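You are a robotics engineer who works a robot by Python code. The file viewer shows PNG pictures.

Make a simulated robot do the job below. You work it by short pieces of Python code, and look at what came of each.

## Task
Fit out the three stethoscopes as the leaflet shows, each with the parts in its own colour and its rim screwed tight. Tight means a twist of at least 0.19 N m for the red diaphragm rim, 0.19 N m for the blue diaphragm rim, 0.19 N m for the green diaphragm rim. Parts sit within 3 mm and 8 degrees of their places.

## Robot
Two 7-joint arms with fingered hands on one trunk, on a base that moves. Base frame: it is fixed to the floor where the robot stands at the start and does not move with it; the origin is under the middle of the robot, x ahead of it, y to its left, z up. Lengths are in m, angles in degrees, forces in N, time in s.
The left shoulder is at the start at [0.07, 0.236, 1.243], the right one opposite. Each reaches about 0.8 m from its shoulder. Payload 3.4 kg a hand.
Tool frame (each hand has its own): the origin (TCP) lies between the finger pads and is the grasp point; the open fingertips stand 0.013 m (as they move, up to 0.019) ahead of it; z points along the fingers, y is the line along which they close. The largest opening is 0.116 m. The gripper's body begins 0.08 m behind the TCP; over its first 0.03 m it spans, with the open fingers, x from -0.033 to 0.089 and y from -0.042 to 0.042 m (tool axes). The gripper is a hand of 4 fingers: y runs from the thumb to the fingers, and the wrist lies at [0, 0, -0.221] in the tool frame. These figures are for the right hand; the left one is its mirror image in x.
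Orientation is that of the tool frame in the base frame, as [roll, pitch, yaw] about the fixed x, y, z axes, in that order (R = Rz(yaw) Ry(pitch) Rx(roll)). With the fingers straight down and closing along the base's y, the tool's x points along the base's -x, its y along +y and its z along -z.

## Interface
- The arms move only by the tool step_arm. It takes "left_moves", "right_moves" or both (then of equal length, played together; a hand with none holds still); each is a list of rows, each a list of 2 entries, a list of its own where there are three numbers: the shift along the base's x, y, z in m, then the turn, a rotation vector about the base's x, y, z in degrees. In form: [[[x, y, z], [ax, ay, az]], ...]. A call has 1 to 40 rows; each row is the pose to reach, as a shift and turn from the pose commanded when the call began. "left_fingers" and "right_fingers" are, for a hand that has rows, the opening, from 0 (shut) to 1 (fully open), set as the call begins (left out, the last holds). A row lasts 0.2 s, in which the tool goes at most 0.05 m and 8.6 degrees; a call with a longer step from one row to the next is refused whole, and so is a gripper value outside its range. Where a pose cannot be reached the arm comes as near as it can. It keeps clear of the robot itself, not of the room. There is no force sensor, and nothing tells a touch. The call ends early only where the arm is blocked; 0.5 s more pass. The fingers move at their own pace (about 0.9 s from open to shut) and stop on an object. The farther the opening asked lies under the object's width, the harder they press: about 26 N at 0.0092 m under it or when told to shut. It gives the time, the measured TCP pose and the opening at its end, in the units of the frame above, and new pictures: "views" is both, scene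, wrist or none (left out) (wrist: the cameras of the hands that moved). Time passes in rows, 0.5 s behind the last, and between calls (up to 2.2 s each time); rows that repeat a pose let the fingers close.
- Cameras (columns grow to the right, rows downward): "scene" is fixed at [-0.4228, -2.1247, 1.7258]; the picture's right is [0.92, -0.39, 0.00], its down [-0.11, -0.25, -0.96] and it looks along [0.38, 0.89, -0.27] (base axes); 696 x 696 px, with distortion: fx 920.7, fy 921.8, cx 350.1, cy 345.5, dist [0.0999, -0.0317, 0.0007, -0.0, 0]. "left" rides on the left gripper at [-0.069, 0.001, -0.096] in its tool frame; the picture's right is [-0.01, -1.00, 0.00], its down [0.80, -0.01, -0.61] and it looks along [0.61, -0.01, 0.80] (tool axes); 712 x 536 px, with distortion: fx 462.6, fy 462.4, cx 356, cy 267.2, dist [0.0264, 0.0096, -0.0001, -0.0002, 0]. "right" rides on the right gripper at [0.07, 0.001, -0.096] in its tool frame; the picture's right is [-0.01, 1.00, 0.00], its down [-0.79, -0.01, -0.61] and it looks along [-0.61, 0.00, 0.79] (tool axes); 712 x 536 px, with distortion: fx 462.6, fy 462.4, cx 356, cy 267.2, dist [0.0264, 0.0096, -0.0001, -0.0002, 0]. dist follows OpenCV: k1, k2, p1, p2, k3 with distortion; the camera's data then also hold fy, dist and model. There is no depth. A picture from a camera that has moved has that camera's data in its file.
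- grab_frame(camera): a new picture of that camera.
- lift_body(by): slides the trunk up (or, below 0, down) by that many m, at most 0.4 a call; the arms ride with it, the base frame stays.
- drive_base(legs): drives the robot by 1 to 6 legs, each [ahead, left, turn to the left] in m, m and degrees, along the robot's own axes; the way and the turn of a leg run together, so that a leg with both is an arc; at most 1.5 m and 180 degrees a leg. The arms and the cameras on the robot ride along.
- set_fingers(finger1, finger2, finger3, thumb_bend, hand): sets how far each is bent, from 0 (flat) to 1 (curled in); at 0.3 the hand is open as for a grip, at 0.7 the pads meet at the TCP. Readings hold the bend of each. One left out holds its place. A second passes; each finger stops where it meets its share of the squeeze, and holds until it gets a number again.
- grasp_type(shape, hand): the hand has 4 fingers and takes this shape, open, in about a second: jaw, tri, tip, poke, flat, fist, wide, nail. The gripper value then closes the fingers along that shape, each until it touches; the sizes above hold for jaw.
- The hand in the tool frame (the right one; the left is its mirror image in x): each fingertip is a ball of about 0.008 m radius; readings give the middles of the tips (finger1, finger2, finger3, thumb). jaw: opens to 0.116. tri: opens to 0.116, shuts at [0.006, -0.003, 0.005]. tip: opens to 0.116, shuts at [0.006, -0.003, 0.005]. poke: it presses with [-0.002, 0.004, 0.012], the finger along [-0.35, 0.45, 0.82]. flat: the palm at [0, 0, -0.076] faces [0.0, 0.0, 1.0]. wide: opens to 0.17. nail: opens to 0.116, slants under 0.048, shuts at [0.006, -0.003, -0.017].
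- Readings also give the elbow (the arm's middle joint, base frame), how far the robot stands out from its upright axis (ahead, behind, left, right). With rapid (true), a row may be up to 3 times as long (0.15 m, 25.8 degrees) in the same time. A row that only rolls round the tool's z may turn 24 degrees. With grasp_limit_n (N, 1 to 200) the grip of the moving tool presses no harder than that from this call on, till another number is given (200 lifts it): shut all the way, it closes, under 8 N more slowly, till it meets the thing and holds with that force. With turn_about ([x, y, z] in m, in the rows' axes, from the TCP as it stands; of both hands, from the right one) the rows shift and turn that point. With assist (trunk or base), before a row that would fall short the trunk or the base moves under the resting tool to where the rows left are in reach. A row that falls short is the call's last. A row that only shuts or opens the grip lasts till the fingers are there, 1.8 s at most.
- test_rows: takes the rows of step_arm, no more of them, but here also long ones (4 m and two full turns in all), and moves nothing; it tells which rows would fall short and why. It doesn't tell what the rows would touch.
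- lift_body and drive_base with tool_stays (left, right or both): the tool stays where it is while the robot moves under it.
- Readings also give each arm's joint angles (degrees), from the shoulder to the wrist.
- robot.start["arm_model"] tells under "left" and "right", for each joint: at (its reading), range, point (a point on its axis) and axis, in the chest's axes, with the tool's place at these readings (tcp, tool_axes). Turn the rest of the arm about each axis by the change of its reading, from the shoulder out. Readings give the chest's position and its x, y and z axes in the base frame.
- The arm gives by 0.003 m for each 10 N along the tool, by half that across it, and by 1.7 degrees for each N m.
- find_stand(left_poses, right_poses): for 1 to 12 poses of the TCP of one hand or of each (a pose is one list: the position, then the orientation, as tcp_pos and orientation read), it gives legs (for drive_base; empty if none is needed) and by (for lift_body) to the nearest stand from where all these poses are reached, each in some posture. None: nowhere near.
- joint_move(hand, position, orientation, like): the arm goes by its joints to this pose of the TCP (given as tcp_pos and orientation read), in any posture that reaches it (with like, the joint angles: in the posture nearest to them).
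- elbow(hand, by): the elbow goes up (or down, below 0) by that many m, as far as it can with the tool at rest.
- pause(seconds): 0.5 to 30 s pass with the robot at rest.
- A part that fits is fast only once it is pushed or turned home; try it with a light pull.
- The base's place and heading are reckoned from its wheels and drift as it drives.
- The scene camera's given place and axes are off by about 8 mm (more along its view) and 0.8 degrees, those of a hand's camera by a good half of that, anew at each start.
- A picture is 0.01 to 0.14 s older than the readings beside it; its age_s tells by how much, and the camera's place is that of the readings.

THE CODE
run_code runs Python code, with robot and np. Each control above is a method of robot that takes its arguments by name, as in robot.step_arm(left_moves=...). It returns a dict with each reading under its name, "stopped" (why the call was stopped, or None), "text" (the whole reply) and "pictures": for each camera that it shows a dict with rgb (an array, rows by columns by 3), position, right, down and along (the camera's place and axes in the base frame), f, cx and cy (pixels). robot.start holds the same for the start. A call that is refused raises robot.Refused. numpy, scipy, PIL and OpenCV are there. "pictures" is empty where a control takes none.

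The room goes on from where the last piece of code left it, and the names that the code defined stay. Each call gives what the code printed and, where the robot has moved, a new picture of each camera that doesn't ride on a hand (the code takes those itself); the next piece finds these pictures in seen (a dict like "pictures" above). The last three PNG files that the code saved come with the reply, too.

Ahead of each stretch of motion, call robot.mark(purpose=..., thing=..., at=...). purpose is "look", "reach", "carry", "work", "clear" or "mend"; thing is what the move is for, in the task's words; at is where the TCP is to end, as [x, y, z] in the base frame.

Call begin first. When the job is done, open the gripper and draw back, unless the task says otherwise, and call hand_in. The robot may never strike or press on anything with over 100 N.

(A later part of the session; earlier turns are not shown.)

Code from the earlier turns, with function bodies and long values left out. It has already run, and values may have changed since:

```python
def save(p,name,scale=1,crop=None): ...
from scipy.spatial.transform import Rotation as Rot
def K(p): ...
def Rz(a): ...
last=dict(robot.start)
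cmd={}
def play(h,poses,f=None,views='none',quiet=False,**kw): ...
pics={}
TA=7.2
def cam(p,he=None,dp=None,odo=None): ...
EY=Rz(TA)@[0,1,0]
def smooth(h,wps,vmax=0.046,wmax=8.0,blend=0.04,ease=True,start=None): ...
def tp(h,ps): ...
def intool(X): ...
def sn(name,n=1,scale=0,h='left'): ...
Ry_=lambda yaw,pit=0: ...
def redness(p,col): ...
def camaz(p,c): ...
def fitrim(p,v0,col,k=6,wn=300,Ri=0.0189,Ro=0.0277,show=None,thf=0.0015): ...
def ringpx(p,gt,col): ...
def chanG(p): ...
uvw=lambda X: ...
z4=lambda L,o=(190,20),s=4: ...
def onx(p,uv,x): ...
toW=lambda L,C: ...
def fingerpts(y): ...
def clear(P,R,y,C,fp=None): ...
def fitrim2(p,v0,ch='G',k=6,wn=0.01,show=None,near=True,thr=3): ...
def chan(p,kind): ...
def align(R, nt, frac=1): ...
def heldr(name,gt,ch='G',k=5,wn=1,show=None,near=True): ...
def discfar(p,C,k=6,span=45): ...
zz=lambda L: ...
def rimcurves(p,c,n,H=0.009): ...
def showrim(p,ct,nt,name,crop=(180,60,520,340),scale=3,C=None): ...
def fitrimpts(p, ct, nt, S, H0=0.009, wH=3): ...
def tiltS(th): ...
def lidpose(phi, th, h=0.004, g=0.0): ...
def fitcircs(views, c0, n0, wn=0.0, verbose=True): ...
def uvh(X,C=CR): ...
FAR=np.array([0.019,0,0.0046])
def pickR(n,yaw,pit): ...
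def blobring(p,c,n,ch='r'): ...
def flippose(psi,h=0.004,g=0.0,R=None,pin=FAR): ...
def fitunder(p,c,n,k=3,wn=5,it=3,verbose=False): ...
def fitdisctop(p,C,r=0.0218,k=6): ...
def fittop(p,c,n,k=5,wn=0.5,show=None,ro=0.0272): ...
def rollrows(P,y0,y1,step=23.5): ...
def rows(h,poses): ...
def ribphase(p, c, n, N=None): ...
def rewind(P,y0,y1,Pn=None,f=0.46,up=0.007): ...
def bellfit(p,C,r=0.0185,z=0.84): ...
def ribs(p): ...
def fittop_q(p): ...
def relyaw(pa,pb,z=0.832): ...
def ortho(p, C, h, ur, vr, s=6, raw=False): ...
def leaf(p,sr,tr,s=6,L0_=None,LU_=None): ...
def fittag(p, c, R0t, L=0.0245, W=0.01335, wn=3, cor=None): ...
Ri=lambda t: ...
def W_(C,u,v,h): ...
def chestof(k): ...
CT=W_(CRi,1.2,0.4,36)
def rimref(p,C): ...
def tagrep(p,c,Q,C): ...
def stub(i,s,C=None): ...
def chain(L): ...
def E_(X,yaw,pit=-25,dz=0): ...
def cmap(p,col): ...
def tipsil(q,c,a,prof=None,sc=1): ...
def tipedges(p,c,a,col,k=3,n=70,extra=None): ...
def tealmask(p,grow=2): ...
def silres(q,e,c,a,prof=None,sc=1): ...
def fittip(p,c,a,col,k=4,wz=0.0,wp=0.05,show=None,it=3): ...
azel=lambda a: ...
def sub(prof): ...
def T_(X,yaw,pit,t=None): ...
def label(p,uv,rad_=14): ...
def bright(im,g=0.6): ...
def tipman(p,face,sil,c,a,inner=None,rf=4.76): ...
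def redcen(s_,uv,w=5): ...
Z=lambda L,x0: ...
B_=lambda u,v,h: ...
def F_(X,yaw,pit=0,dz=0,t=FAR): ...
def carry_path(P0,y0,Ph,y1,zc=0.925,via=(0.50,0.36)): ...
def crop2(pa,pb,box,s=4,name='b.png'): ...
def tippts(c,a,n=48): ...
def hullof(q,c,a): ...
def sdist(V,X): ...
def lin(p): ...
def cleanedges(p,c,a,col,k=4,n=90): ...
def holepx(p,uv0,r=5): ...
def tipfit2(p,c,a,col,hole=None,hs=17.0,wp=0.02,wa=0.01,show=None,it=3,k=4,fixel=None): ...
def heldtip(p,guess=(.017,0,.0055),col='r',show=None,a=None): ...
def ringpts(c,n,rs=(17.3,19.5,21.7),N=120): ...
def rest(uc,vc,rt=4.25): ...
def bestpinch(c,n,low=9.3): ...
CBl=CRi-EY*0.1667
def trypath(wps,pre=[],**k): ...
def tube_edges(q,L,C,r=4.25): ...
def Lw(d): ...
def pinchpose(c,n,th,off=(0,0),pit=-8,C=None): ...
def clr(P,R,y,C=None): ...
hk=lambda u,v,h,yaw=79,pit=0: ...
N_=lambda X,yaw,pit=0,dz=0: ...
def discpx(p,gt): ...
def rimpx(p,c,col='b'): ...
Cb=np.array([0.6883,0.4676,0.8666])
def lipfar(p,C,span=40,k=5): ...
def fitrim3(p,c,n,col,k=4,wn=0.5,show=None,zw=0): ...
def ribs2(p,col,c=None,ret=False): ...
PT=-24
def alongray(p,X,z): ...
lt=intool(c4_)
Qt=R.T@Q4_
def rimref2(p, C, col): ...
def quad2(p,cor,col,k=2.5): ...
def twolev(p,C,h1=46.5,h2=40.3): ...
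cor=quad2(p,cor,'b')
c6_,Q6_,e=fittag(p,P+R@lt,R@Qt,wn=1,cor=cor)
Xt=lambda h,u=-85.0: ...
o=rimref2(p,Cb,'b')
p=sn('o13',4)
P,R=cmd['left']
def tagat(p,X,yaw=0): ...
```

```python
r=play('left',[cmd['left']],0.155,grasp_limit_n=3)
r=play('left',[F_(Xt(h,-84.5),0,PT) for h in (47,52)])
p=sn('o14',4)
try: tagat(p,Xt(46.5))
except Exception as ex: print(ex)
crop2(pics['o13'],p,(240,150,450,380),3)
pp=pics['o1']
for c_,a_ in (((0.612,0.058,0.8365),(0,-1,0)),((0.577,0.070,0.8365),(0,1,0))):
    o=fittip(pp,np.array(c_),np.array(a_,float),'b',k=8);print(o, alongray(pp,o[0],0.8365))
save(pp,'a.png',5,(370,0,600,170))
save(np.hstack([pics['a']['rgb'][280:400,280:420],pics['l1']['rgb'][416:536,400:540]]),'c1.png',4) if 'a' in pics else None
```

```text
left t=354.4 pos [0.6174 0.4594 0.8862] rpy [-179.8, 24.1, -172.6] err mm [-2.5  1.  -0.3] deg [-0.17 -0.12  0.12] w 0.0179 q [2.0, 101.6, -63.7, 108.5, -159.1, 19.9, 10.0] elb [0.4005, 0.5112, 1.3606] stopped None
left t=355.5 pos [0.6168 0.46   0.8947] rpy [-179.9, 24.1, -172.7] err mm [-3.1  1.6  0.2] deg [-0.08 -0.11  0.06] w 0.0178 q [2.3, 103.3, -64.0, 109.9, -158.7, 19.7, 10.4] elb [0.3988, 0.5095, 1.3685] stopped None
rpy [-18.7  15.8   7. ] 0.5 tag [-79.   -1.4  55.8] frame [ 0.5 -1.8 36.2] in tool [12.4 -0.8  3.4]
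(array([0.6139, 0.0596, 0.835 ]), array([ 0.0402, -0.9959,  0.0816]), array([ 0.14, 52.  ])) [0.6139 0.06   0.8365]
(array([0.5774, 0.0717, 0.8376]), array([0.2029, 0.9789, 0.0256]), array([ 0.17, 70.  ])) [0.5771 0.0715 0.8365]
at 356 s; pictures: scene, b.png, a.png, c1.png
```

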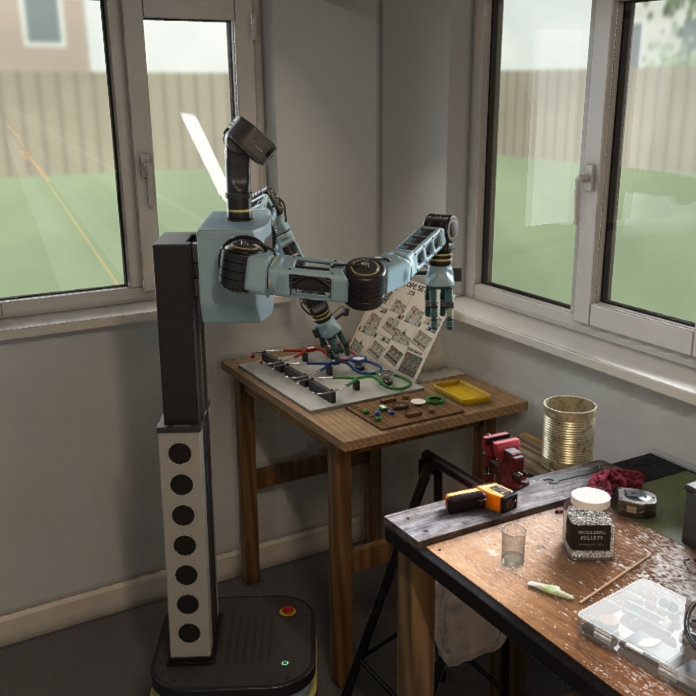

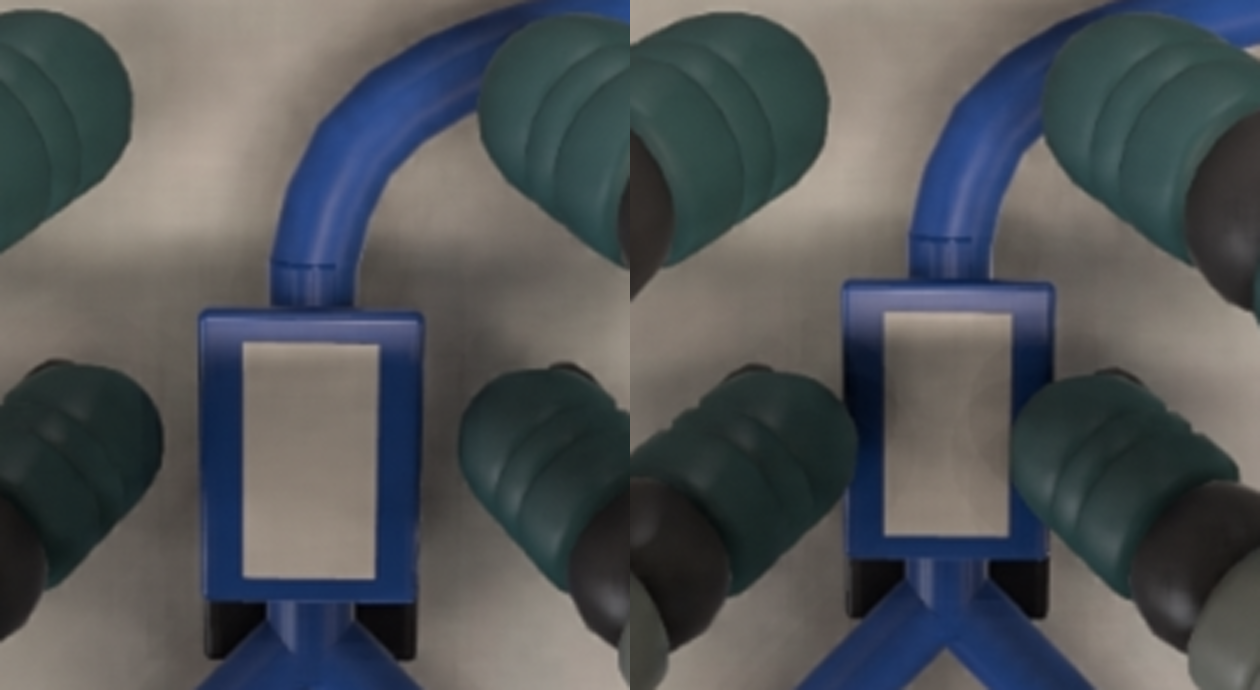

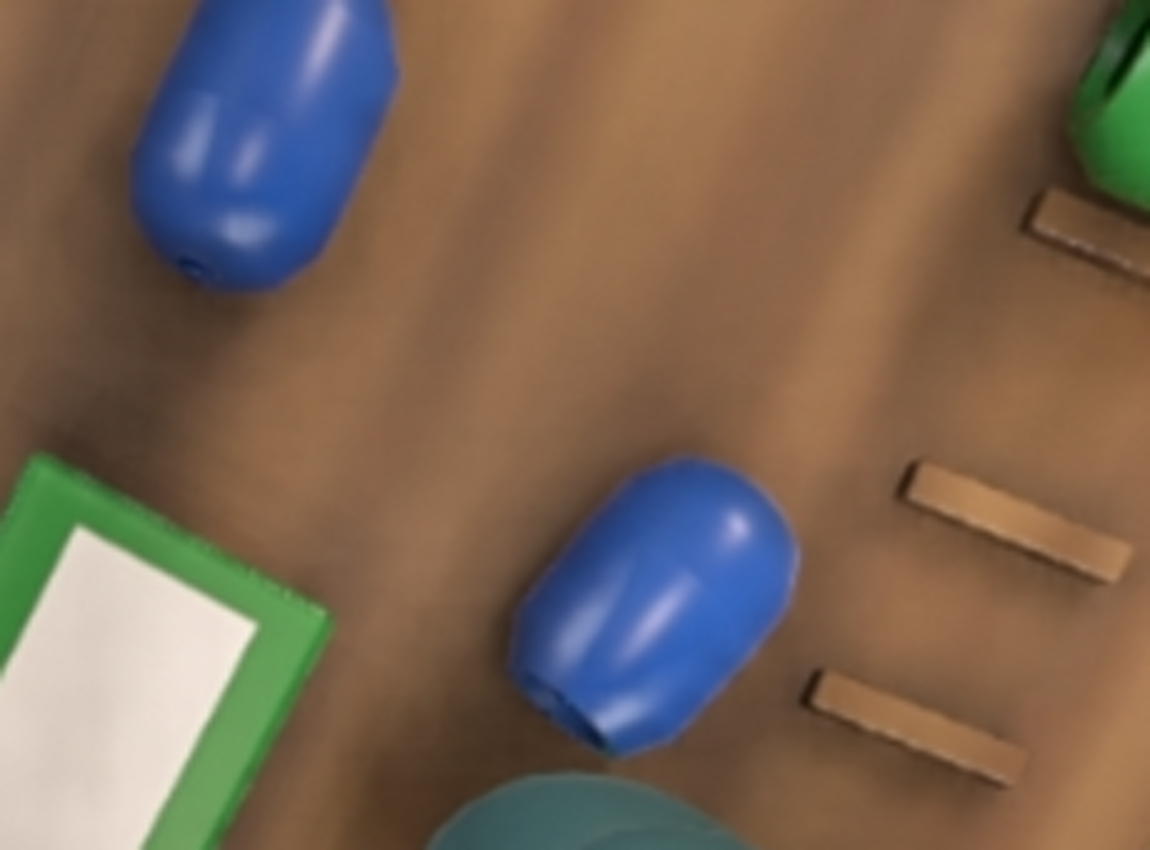

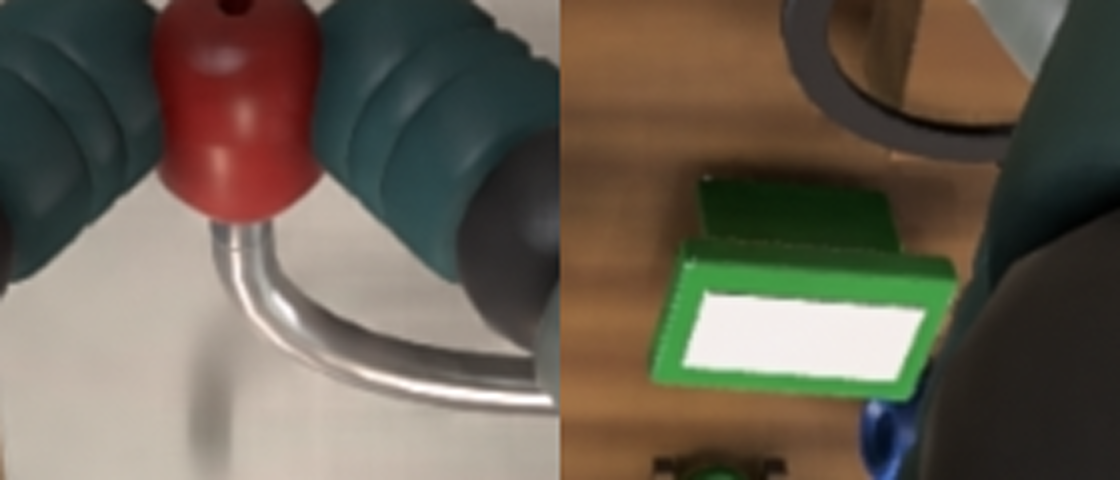

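```python
tA=np.array([0.6139,0.060,0.8365]);aA=np.array([0.0402,-0.9959,0]);yA=np.degrees(np.arctan2(aA[1],aA[0]))%360-180-TA;print(yA)
tB=np.array([0.5771,0.0715,0.8365]);aB=np.array([0.2029,0.9789,0]);yB=np.degrees(np.arctan2(-aB[1],-aB[0]))%360-180-TA;print(yB)
P0,R0=cmd['left']
w=[(P0+[0,-0.005,0.025],Ry_(5,PT)),((0.605,0.27,0.922),Ry_(45,-26)),F_(tA+[0,0.015,0.055],yA-3,-28),F_(tA,yA,-28,0.017)]
ps=smooth('left',w,wmax=8.4,blend=0.025);t=tp('left',ps);print(t,len(ps))
SB=lambda u,v,h:W_(Cb,u,v,h)
toA=[F_(tA,yA,-28),F_(tA,yA,-28,0.05),F_((0.50,0.28,0.92),88,-28),F_(SB(-277,-22,55),90,-28),F_(SB(-277,-40,38),90,-28)]
print(chain(ps+toA))
toB=[F_(SB(-277,-35,75),90,-25),N_((0.52,0.25,0.92),80,0),N_(tB,yB,28,0.04),N_(tB,yB,28),N_(tB,yB,28,0.05),N_((0.49,0.30,0.92),85,28),N_(SB(-277,22,55),90,28),N_(SB(-277,40,38),90,28)]
print(chain(ps+toA+toB))
```

```text
85.11151780760586
71.0899230231693
every row is in reach 12
every row is in reach
every row is in reach
at 356 s; pictures: scene
```

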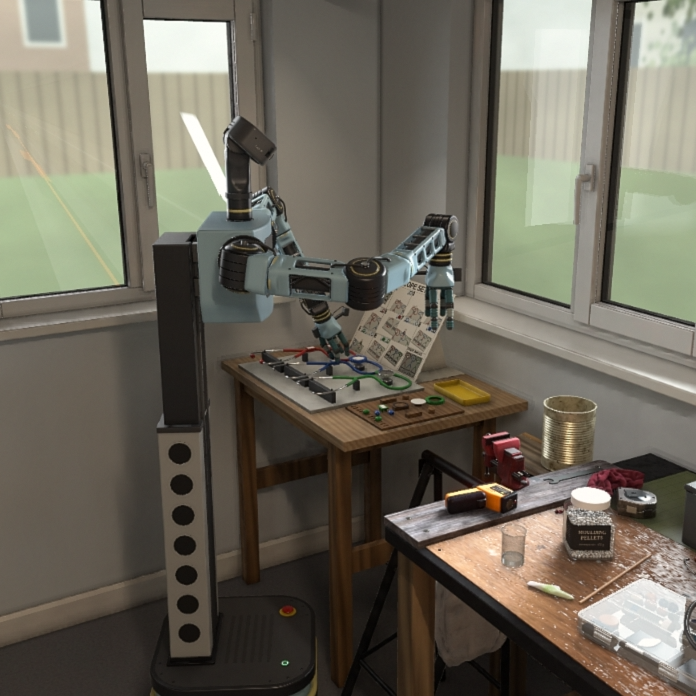

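```python
robot.mark(purpose='reach',thing='first blue ear tip',at=[float(x) for x in np.round(F_(tA,yA,-28)[0],4)])
r=play('left',ps,0.155,grasp_limit_n=2)
p=sn('p1',4,1)
o=fittip(p,tA,aA,'b',k=8,show='a.png');print(o,azel(o[1]),alongray(p,o[0],0.8365))
```

```text
left t=359.1 pos [0.6103 0.0752 0.8666] rpy [179.8, 28.2, -87.9] err mm [-3.   0.6  0.1] deg [ 0.19  0.18 -0.12] w 0.0175 q [48.2, 17.8, -77.5, 69.0, -134.2, 102.0, 74.8] elb [0.5052, 0.2419, 1.158] stopped None
(array([0.613 , 0.0594, 0.8375]), array([ 0.062 , -0.9842, -0.166 ]), array([ 0.31, 70.  ])) [-93.6  -9.6] [0.613  0.0592 0.8365]
at 359 s; pictures: scene, p1.png, a.png
```

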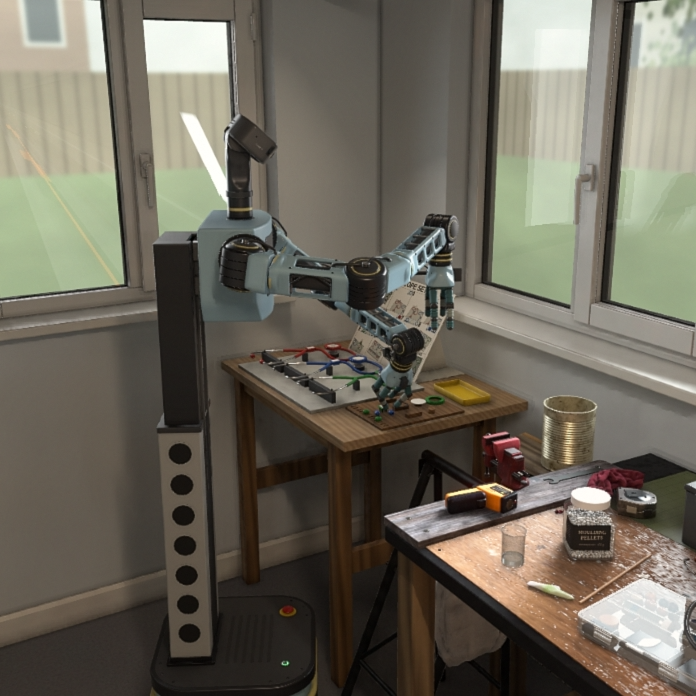

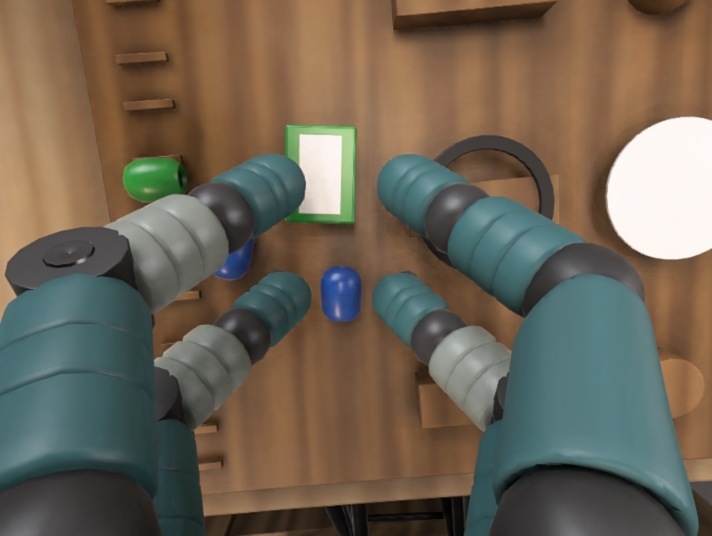

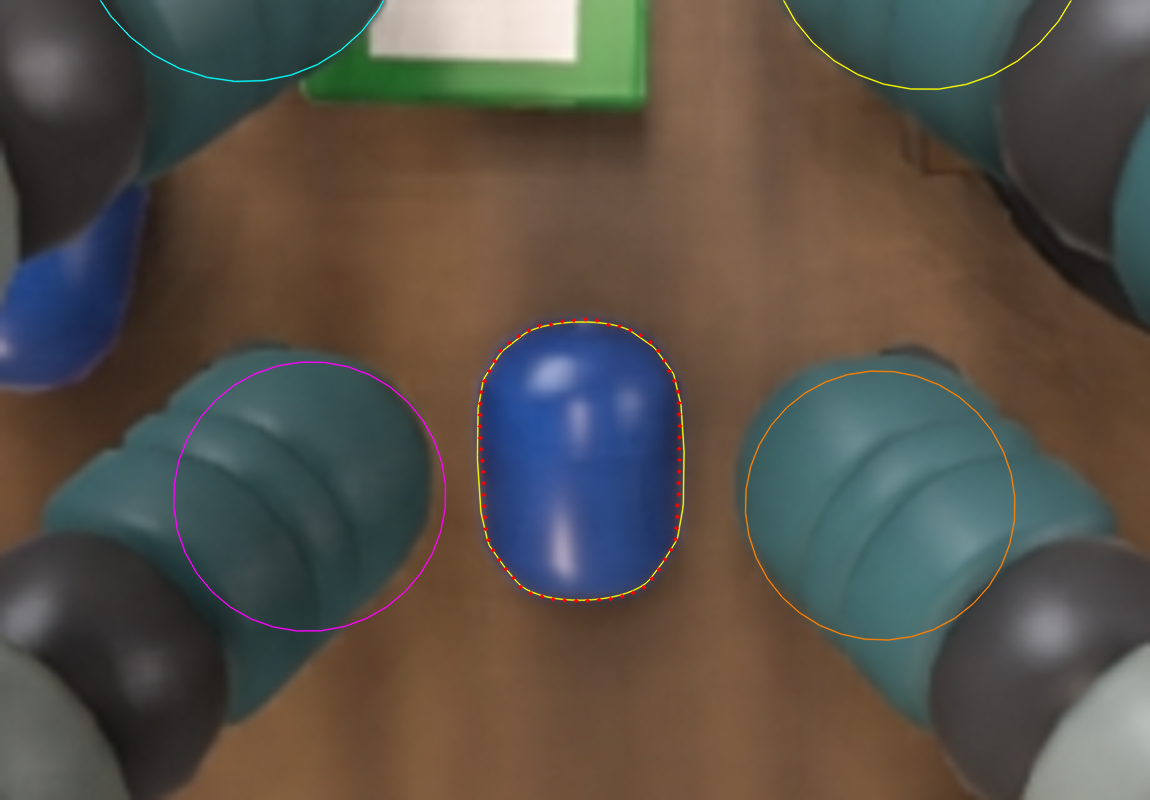

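```python
aA=np.array([o[1][0],o[1][1],0]);aA/=np.linalg.norm(aA);yA=86.0
G=alongray(p,o[0],0.837)+aA*0.0003;G[2]=0.8385
r=play('left',[F_(G,yA,-28,dz) for dz in (0.008,0.0025,0)])
p=sn('p2',4);o=fittip(p,o[0],o[1],'b',k=6,show='a.png');print(o,azel(o[1]),intool(o[0])*1e3)
```

```text
left t=360.3 pos [0.6097 0.0755 0.8508] rpy [-179.9, 28.2, -86.8] err mm [-2.5  1.9 -0.7] deg [ 0.2  -0.08 -0.05] w 0.0175 q [47.5, 16.2, -77.9, 65.3, -134.8, 99.7, 74.9] elb [0.5004, 0.2357, 1.1557] stopped None
(array([0.6121, 0.0585, 0.8373]), array([ 0.0567, -0.9849, -0.1635]), array([ 0.31, 70.  ])) [-93.9  -9.4] [19.9297  0.9664  5.4882]
at 360 s; pictures: scene, a.png
```

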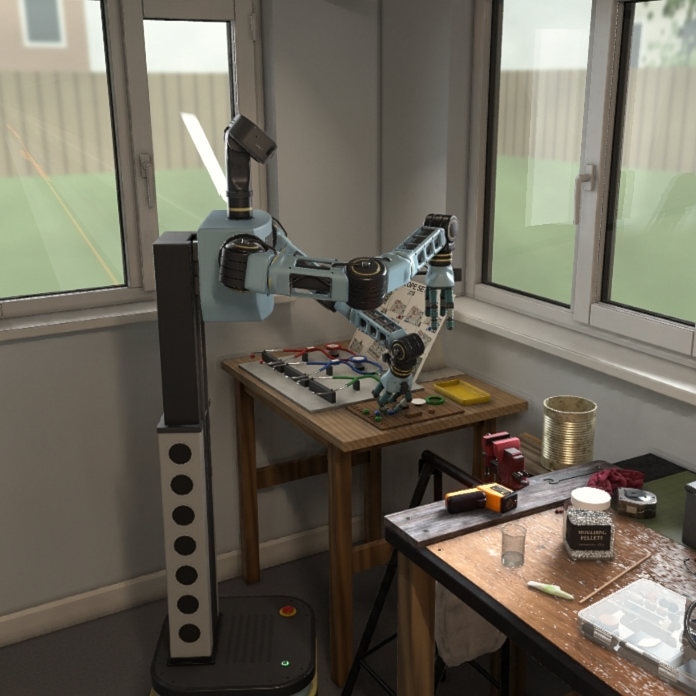

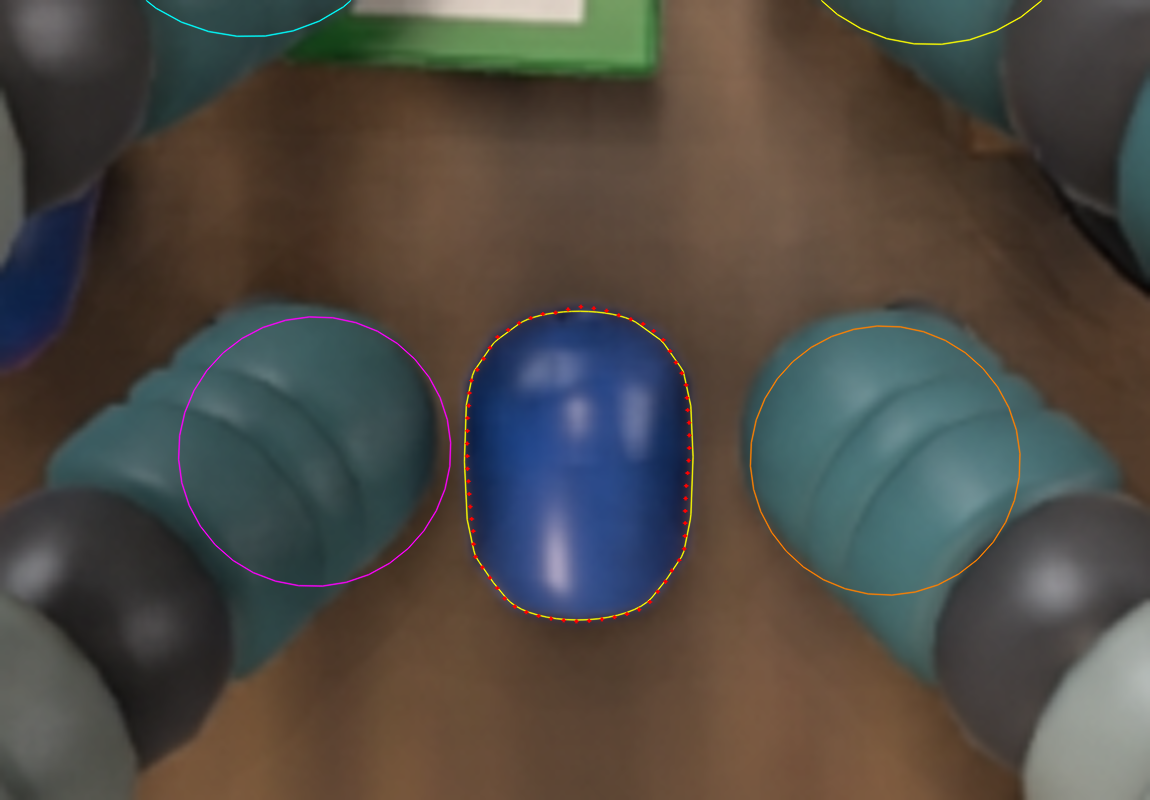

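```python
Rg=Ry_(yA,0)
G=G+Rg[:,1]*0.0006+Rg[:,0]*0.0006-[0,0,0.0015]
r=play('left',[F_(G,yA,-28)],0.085,grasp_limit_n=2);print(last['left_fingertips'])
p=sn('p3',4)
save(p,'a.png',6,(270,240,420,360))
o3=tipfit2(p,o[0],aA,'b',None,wp=0.3);print(intool(o3[0])*1e3,azel(o3[1]),o3[2])
```

```text
left t=360.8 pos [0.6086 0.0721 0.8504] rpy [-179.9, 28.1, -86.9] err mm [-3.  -0.8  0.4] deg [ 0.1  -0.08 -0.15] w 0.0155 q [47.5, 15.9, -78.0, 64.9, -134.8, 99.5, 74.9] elb [0.5001, 0.2314, 1.1554] stopped None
[[-0.0191, 0.0135, 0.0041], [0.0193, 0.0137, 0.0035], [0.019, -0.013, 0.0041], [-0.0191, -0.0133, 0.0042]]
[17.9538  0.467   4.749 ] [-93.8  -7.7] (0.13, 56)
at 361 s; pictures: scene, a.png
```

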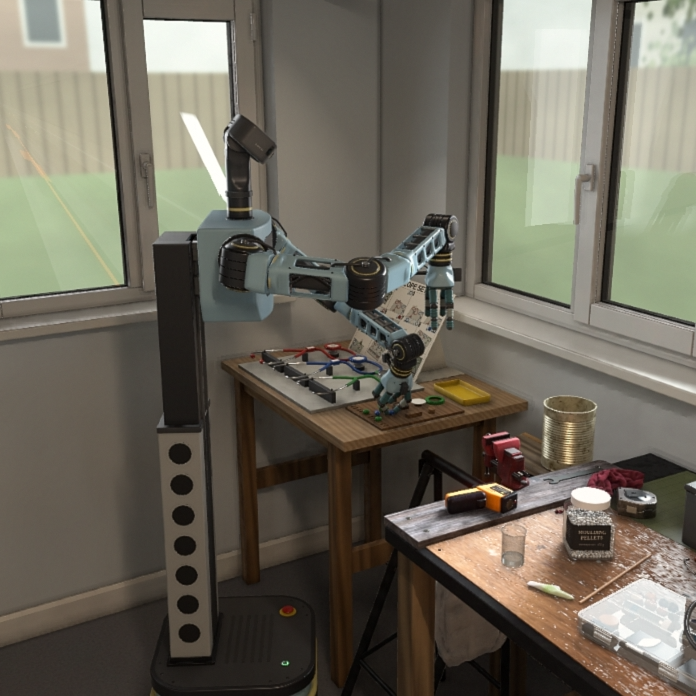

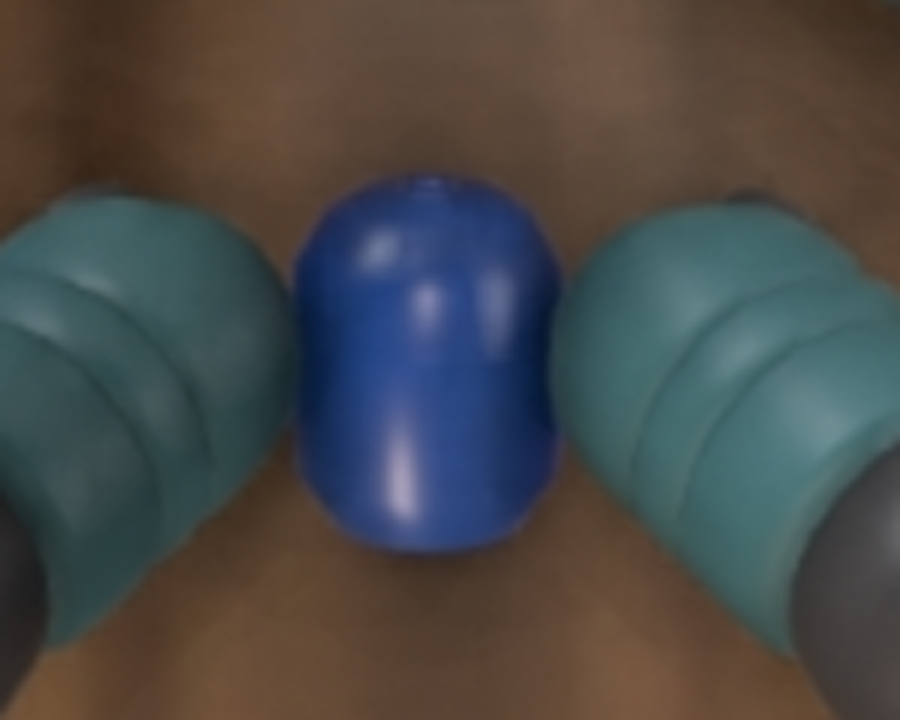

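```python
P0,R0=cmd['left'];print(uvh(Cb,CBl))
SB=lambda u,v,h:W_(CBl,u,v,h)
robot.mark(purpose='carry',thing='first blue ear tip',at=[float(x) for x in np.round(F_(SB(-277.5,-28,41),90,-28)[0],4)])
w=[F_(G+[0,0.003,0.03],yA,-28),F_(G+[-0.025,0.06,0.068],yA+1,-28),F_(SB(-268,-45,76),90,-28),F_(SB(-277.5,-19,52),90,-28)]
ps=[F_(G,yA,-28,0.006)]+smooth('left',w,blend=0.02,start=F_(G,yA,-28,0.006))
for P,R in ps: print(uvh(P+R@FAR,CBl),end=' ')
t=tp('left',ps);print(t)
if t.startswith('every'):
    r=play('left',ps)
    p=sn('p4',4,1);print(last['left_fingertips'])
    crop2(pics['p3'],p,(290,240,420,400),5)
    save(ortho(p,CBl,38,(-300,-250),(-75,60),9),'c1.png')
```

```text
[-0.4 -0.7 37.2]
[-126.9 -397.2   13.6] [-127.3 -392.2   36.2] [-137.5 -357.3   61.1] [-151.  -318.7   75.6] [-168.6 -277.5   75.7] [-186.2 -236.3   75.7] [-203.9 -195.1   75.8] [-221.5 -153.8   75.8] [-239.1 -112.6   75.9] [-256.7  -71.4   76. ] [-272.   -34.1   65.9] [-277.5  -19.    52. ] every row is in reach
left t=364.7 pos [0.4111 0.4276 0.895 ] rpy [179.9, 28.1, -83.2] err mm [-2.7 -1.6  0.6] deg [ 0.09  0.1  -0.35] w 0.0133 q [27.7, 94.4, -95.4, 133.3, -146.0, 72.2, 91.7] elb [0.3905, 0.5169, 1.3288] stopped None
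[[-0.0184, 0.012, 0.0026], [0.0196, 0.0127, 0.0037], [0.019, -0.013, 0.0041], [-0.0189, -0.0122, 0.0036]]
at 365 s; pictures: scene, p4.png, b.png, c1.png
```

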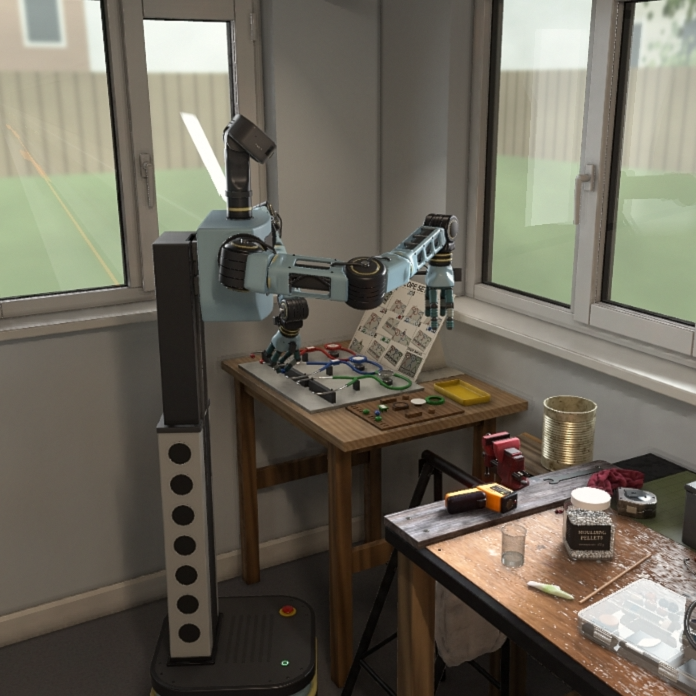

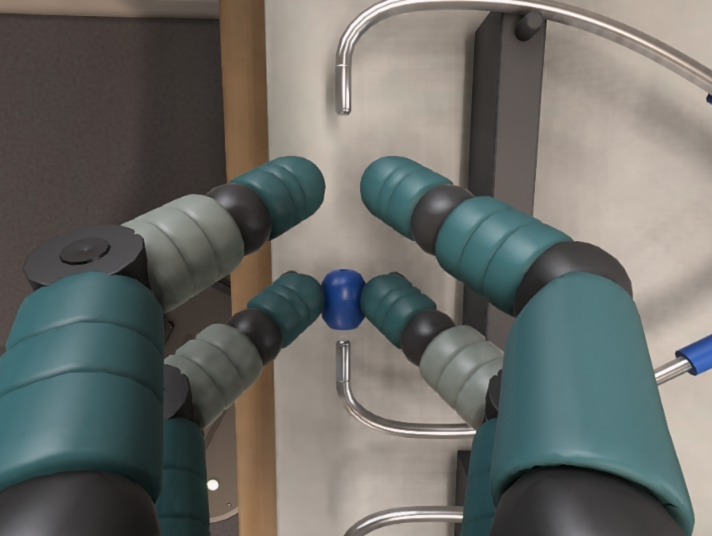

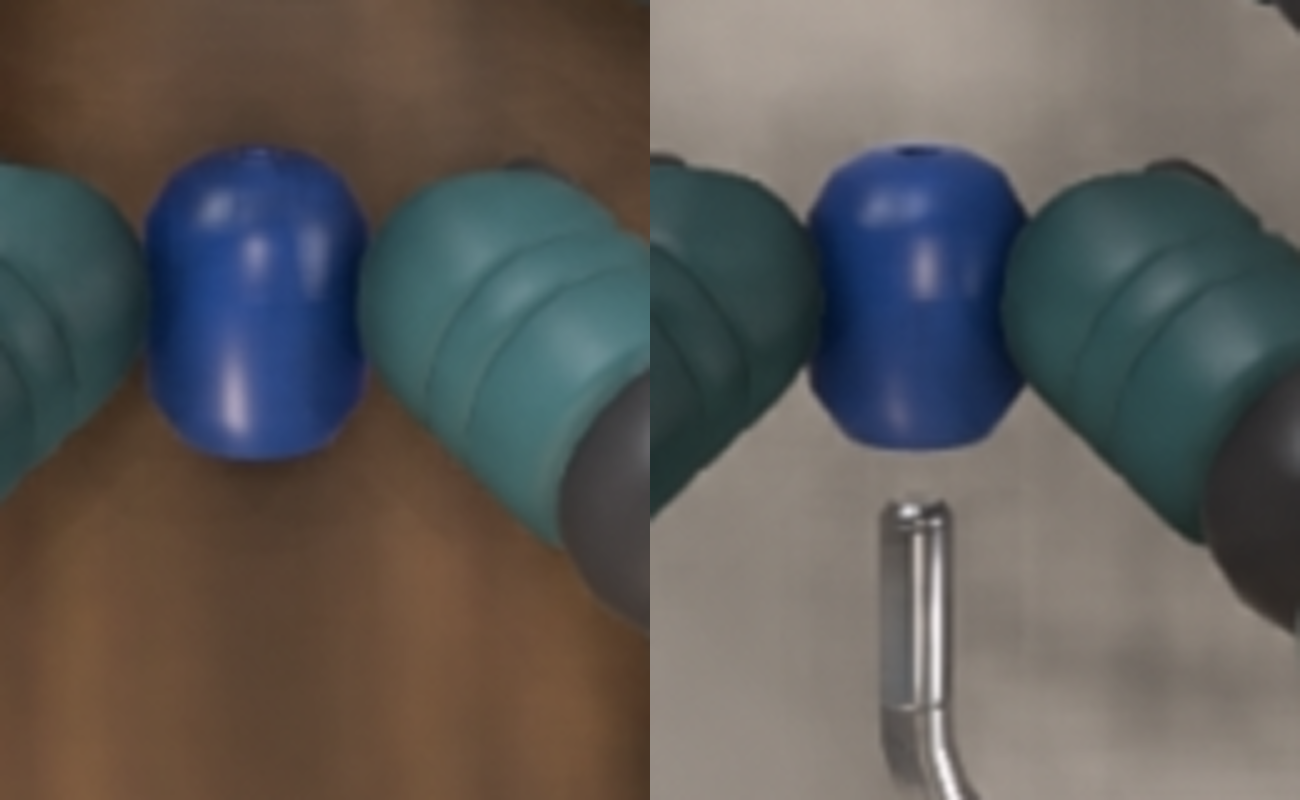

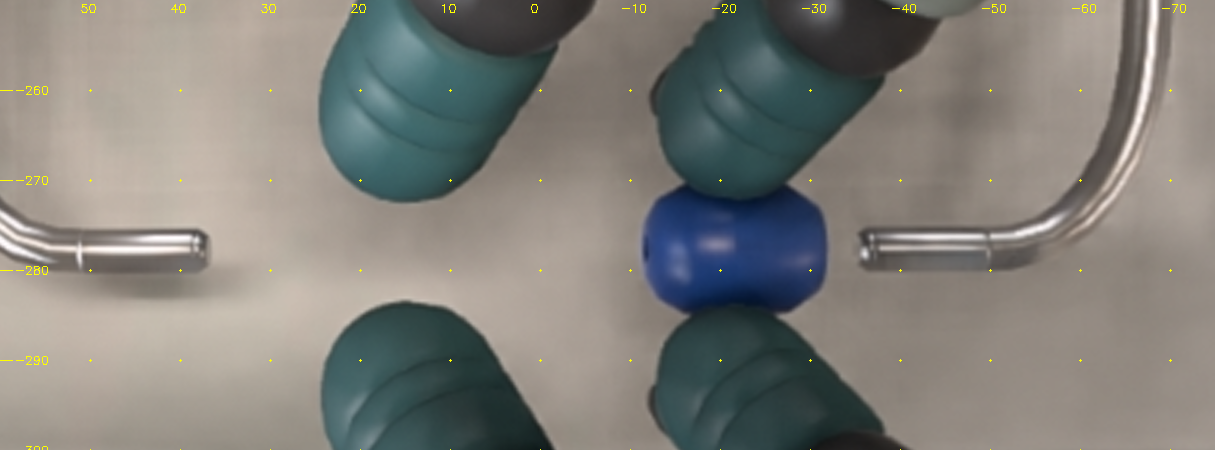

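```python
P,R=cmd['left']
hp=holepx(p,(342,270.3),2);print(hp)
for hh in (None,hp):
    o4=tipfit2(p,P+R@np.array([.019,0,.006]),-EY,'b',hh,17.2,show='a.png');print('held',(intool(o4[0])*1000).round(1),uvh(o4[0],CBl),azel(o4[1]),o4[2], uvh(o4[0]+o4[1]*0.0085,CBl))
pp=pics['p3'];o3=tipfit2(pp,o3[0],aA,'b',None,wp=0.02);P_,R_=pp['cmd'];print((R_.T@(o3[0]-P_)*1e3).round(1),azel(o3[1]),o3[2],o3[0])
pp=pics['p2'];o3=tipfit2(pp,o3[0],aA,'b',None,wp=0.02);P_,R_=pp['cmd'];print((R_.T@(o3[0]-P_)*1e3).round(1),azel(o3[1]),o3[2],o3[0])
print(uvh(cam(p)['position'],CBl))
```

```text
[342.2143 270.    ]
held [18.9 -0.2  6.3] [-277.3  -18.1   50.6] [-90.3  -4. ] (0.12, 57) [-277.4  -26.6   50. ]
held [18.8 -0.1  6.1] [-277.4  -18.1   50.8] [-89.2  -2.6] (0.12, 58) [-277.2  -26.6   50.4]
[18.   0.5  4.8] [-93.9  -7.7] (0.14, 56) [0.6119 0.0593 0.8373]
[19.6  1.   5.2] [-93.7  -5.1] (0.2, 90) [0.612  0.0587 0.8377]
[-274.6   12.4  186.7]
at 365 s; pictures: a.png
```

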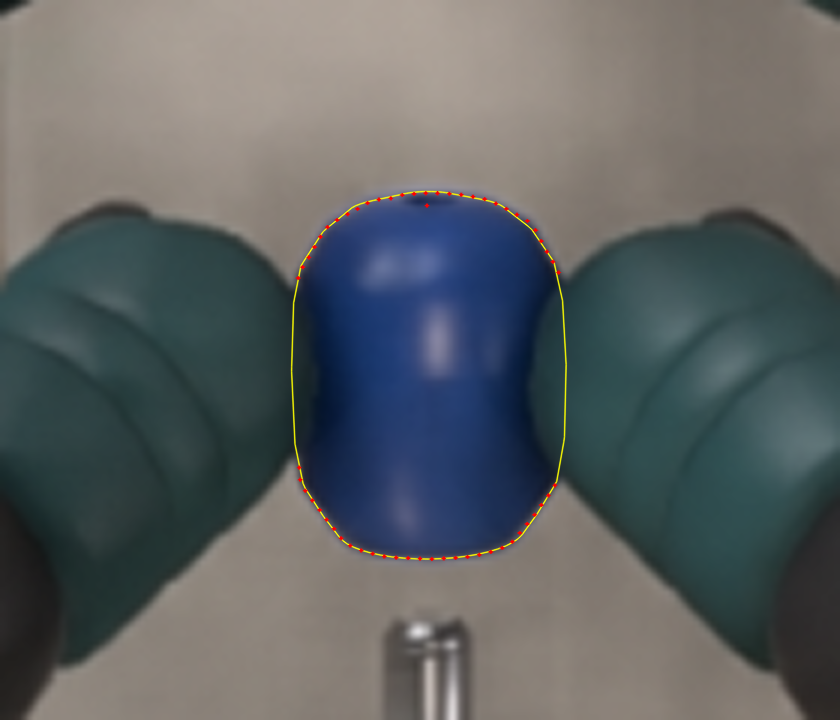

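```python
r=play('left',[F_(SB(-277.8,v,h),90,-28) for v,h in ((-22,45.5),(-24.3,42.2),(-27,42.1),(-29.3,42.1))])
p=sn('p5',4);P,R=cmd['left']
o5=tipfit2(p,P+R@np.array([.018,0,.0065]),-EY,'b',None,show='a.png');print('held',(intool(o5[0])*1000).round(1),uvh(o5[0],CBl),azel(o5[1]),o5[2], uvh(o5[0]+o5[1]*0.0085,CBl))
crop2(pics['p4'],p,(290,240,420,400),5)
save(ortho(p,CBl,38,(-300,-250),(-75,60),9),'c1.png')
```

```text
left t=365.9 pos [0.4118 0.4193 0.8851] rpy [179.9, 28.1, -83.2] err mm [-3.   0.4  0.6] deg [ 0.09  0.1  -0.35] w 0.0133 q [27.5, 91.1, -95.4, 131.5, -146.2, 73.3, 92.8] elb [0.3977, 0.5152, 1.311] stopped None
held [18.9 -0.   7.4] [-277.8  -27.9   39.7] [-91.8   4.2] (0.17, 55) [-278.1  -36.3   40.3]
at 366 s; pictures: scene, a.png, b.png, c1.png
```

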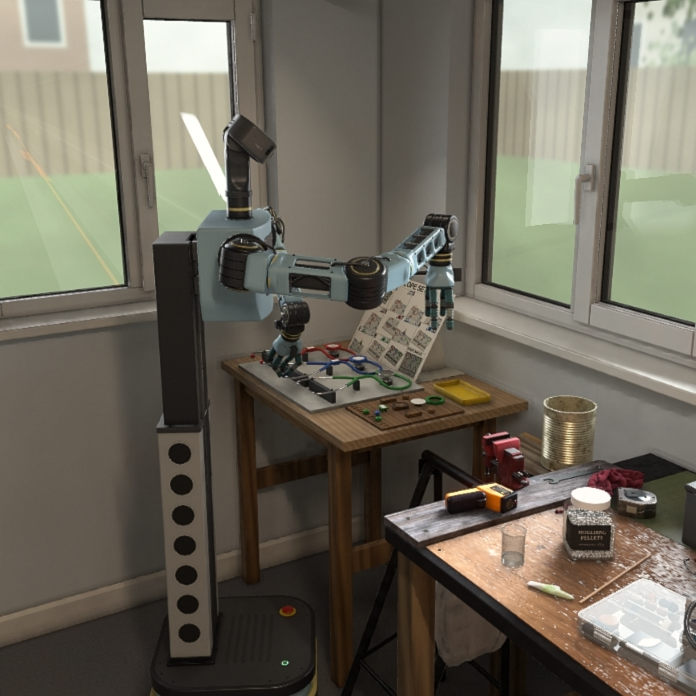

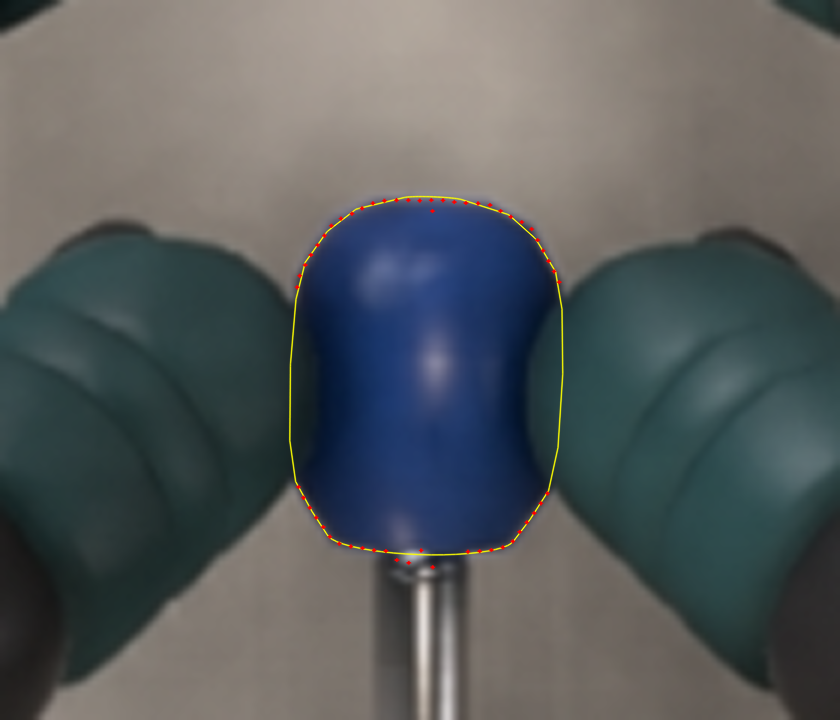

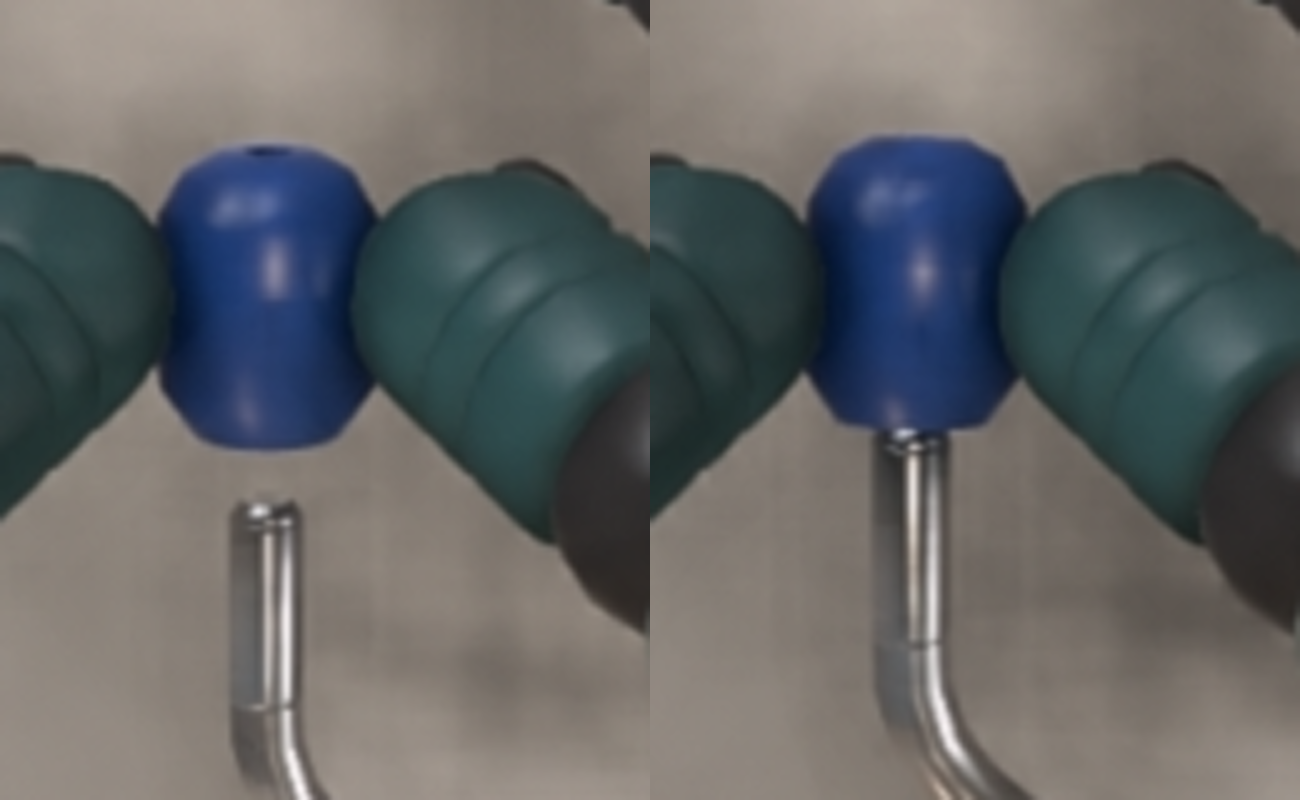

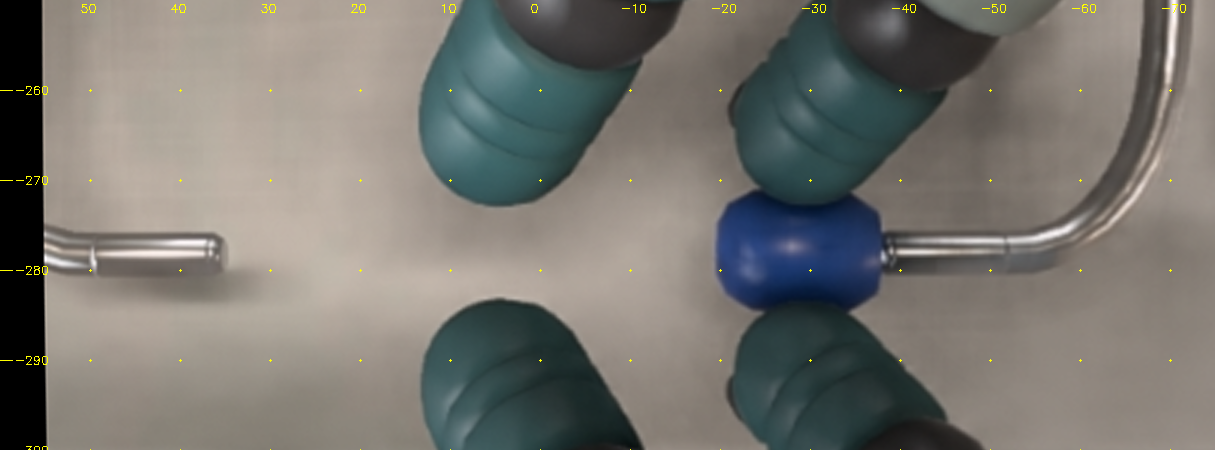

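```python
robot.mark(purpose='work',thing='first blue ear tip',at=[float(x) for x in np.round(F_(SB(-277.8,-37,38),90,-28)[0],4)])
r=play('left',[F_(SB(-277.9,-29.6,44.0),90,-28)])
p=sn('p6',4);P,R=cmd['left']
o5=tipfit2(p,P+R@np.array([.018,0,.0075]),-EY,'b',None,show='a.png');print('held',(intool(o5[0])*1000).round(1),uvh(o5[0],CBl),azel(o5[1]),o5[2], uvh(o5[0]+o5[1]*0.0085,CBl))
crop2(pics['p5'],p,(290,240,420,400),5)
save(ortho(p,CBl,38,(-300,-250),(-75,60),9),'c1.png')
```

```text
left t=366.5 pos [0.4133 0.4195 0.8848] rpy [179.9, 28.1, -83.2] err mm [-1.5  0.9 -1.6] deg [ 0.09  0.1  -0.35] w 0.0132 q [27.6, 91.2, -95.2, 131.7, -146.0, 73.4, 92.7] elb [0.3952, 0.5134, 1.3152] stopped None
held [18.5  0.2  7.8] [-278.1  -27.7   41.4] [-94.7  -1.5] (0.15, 52) [-278.8  -36.2   41.1]
at 367 s; pictures: scene, a.png, b.png, c1.png
```

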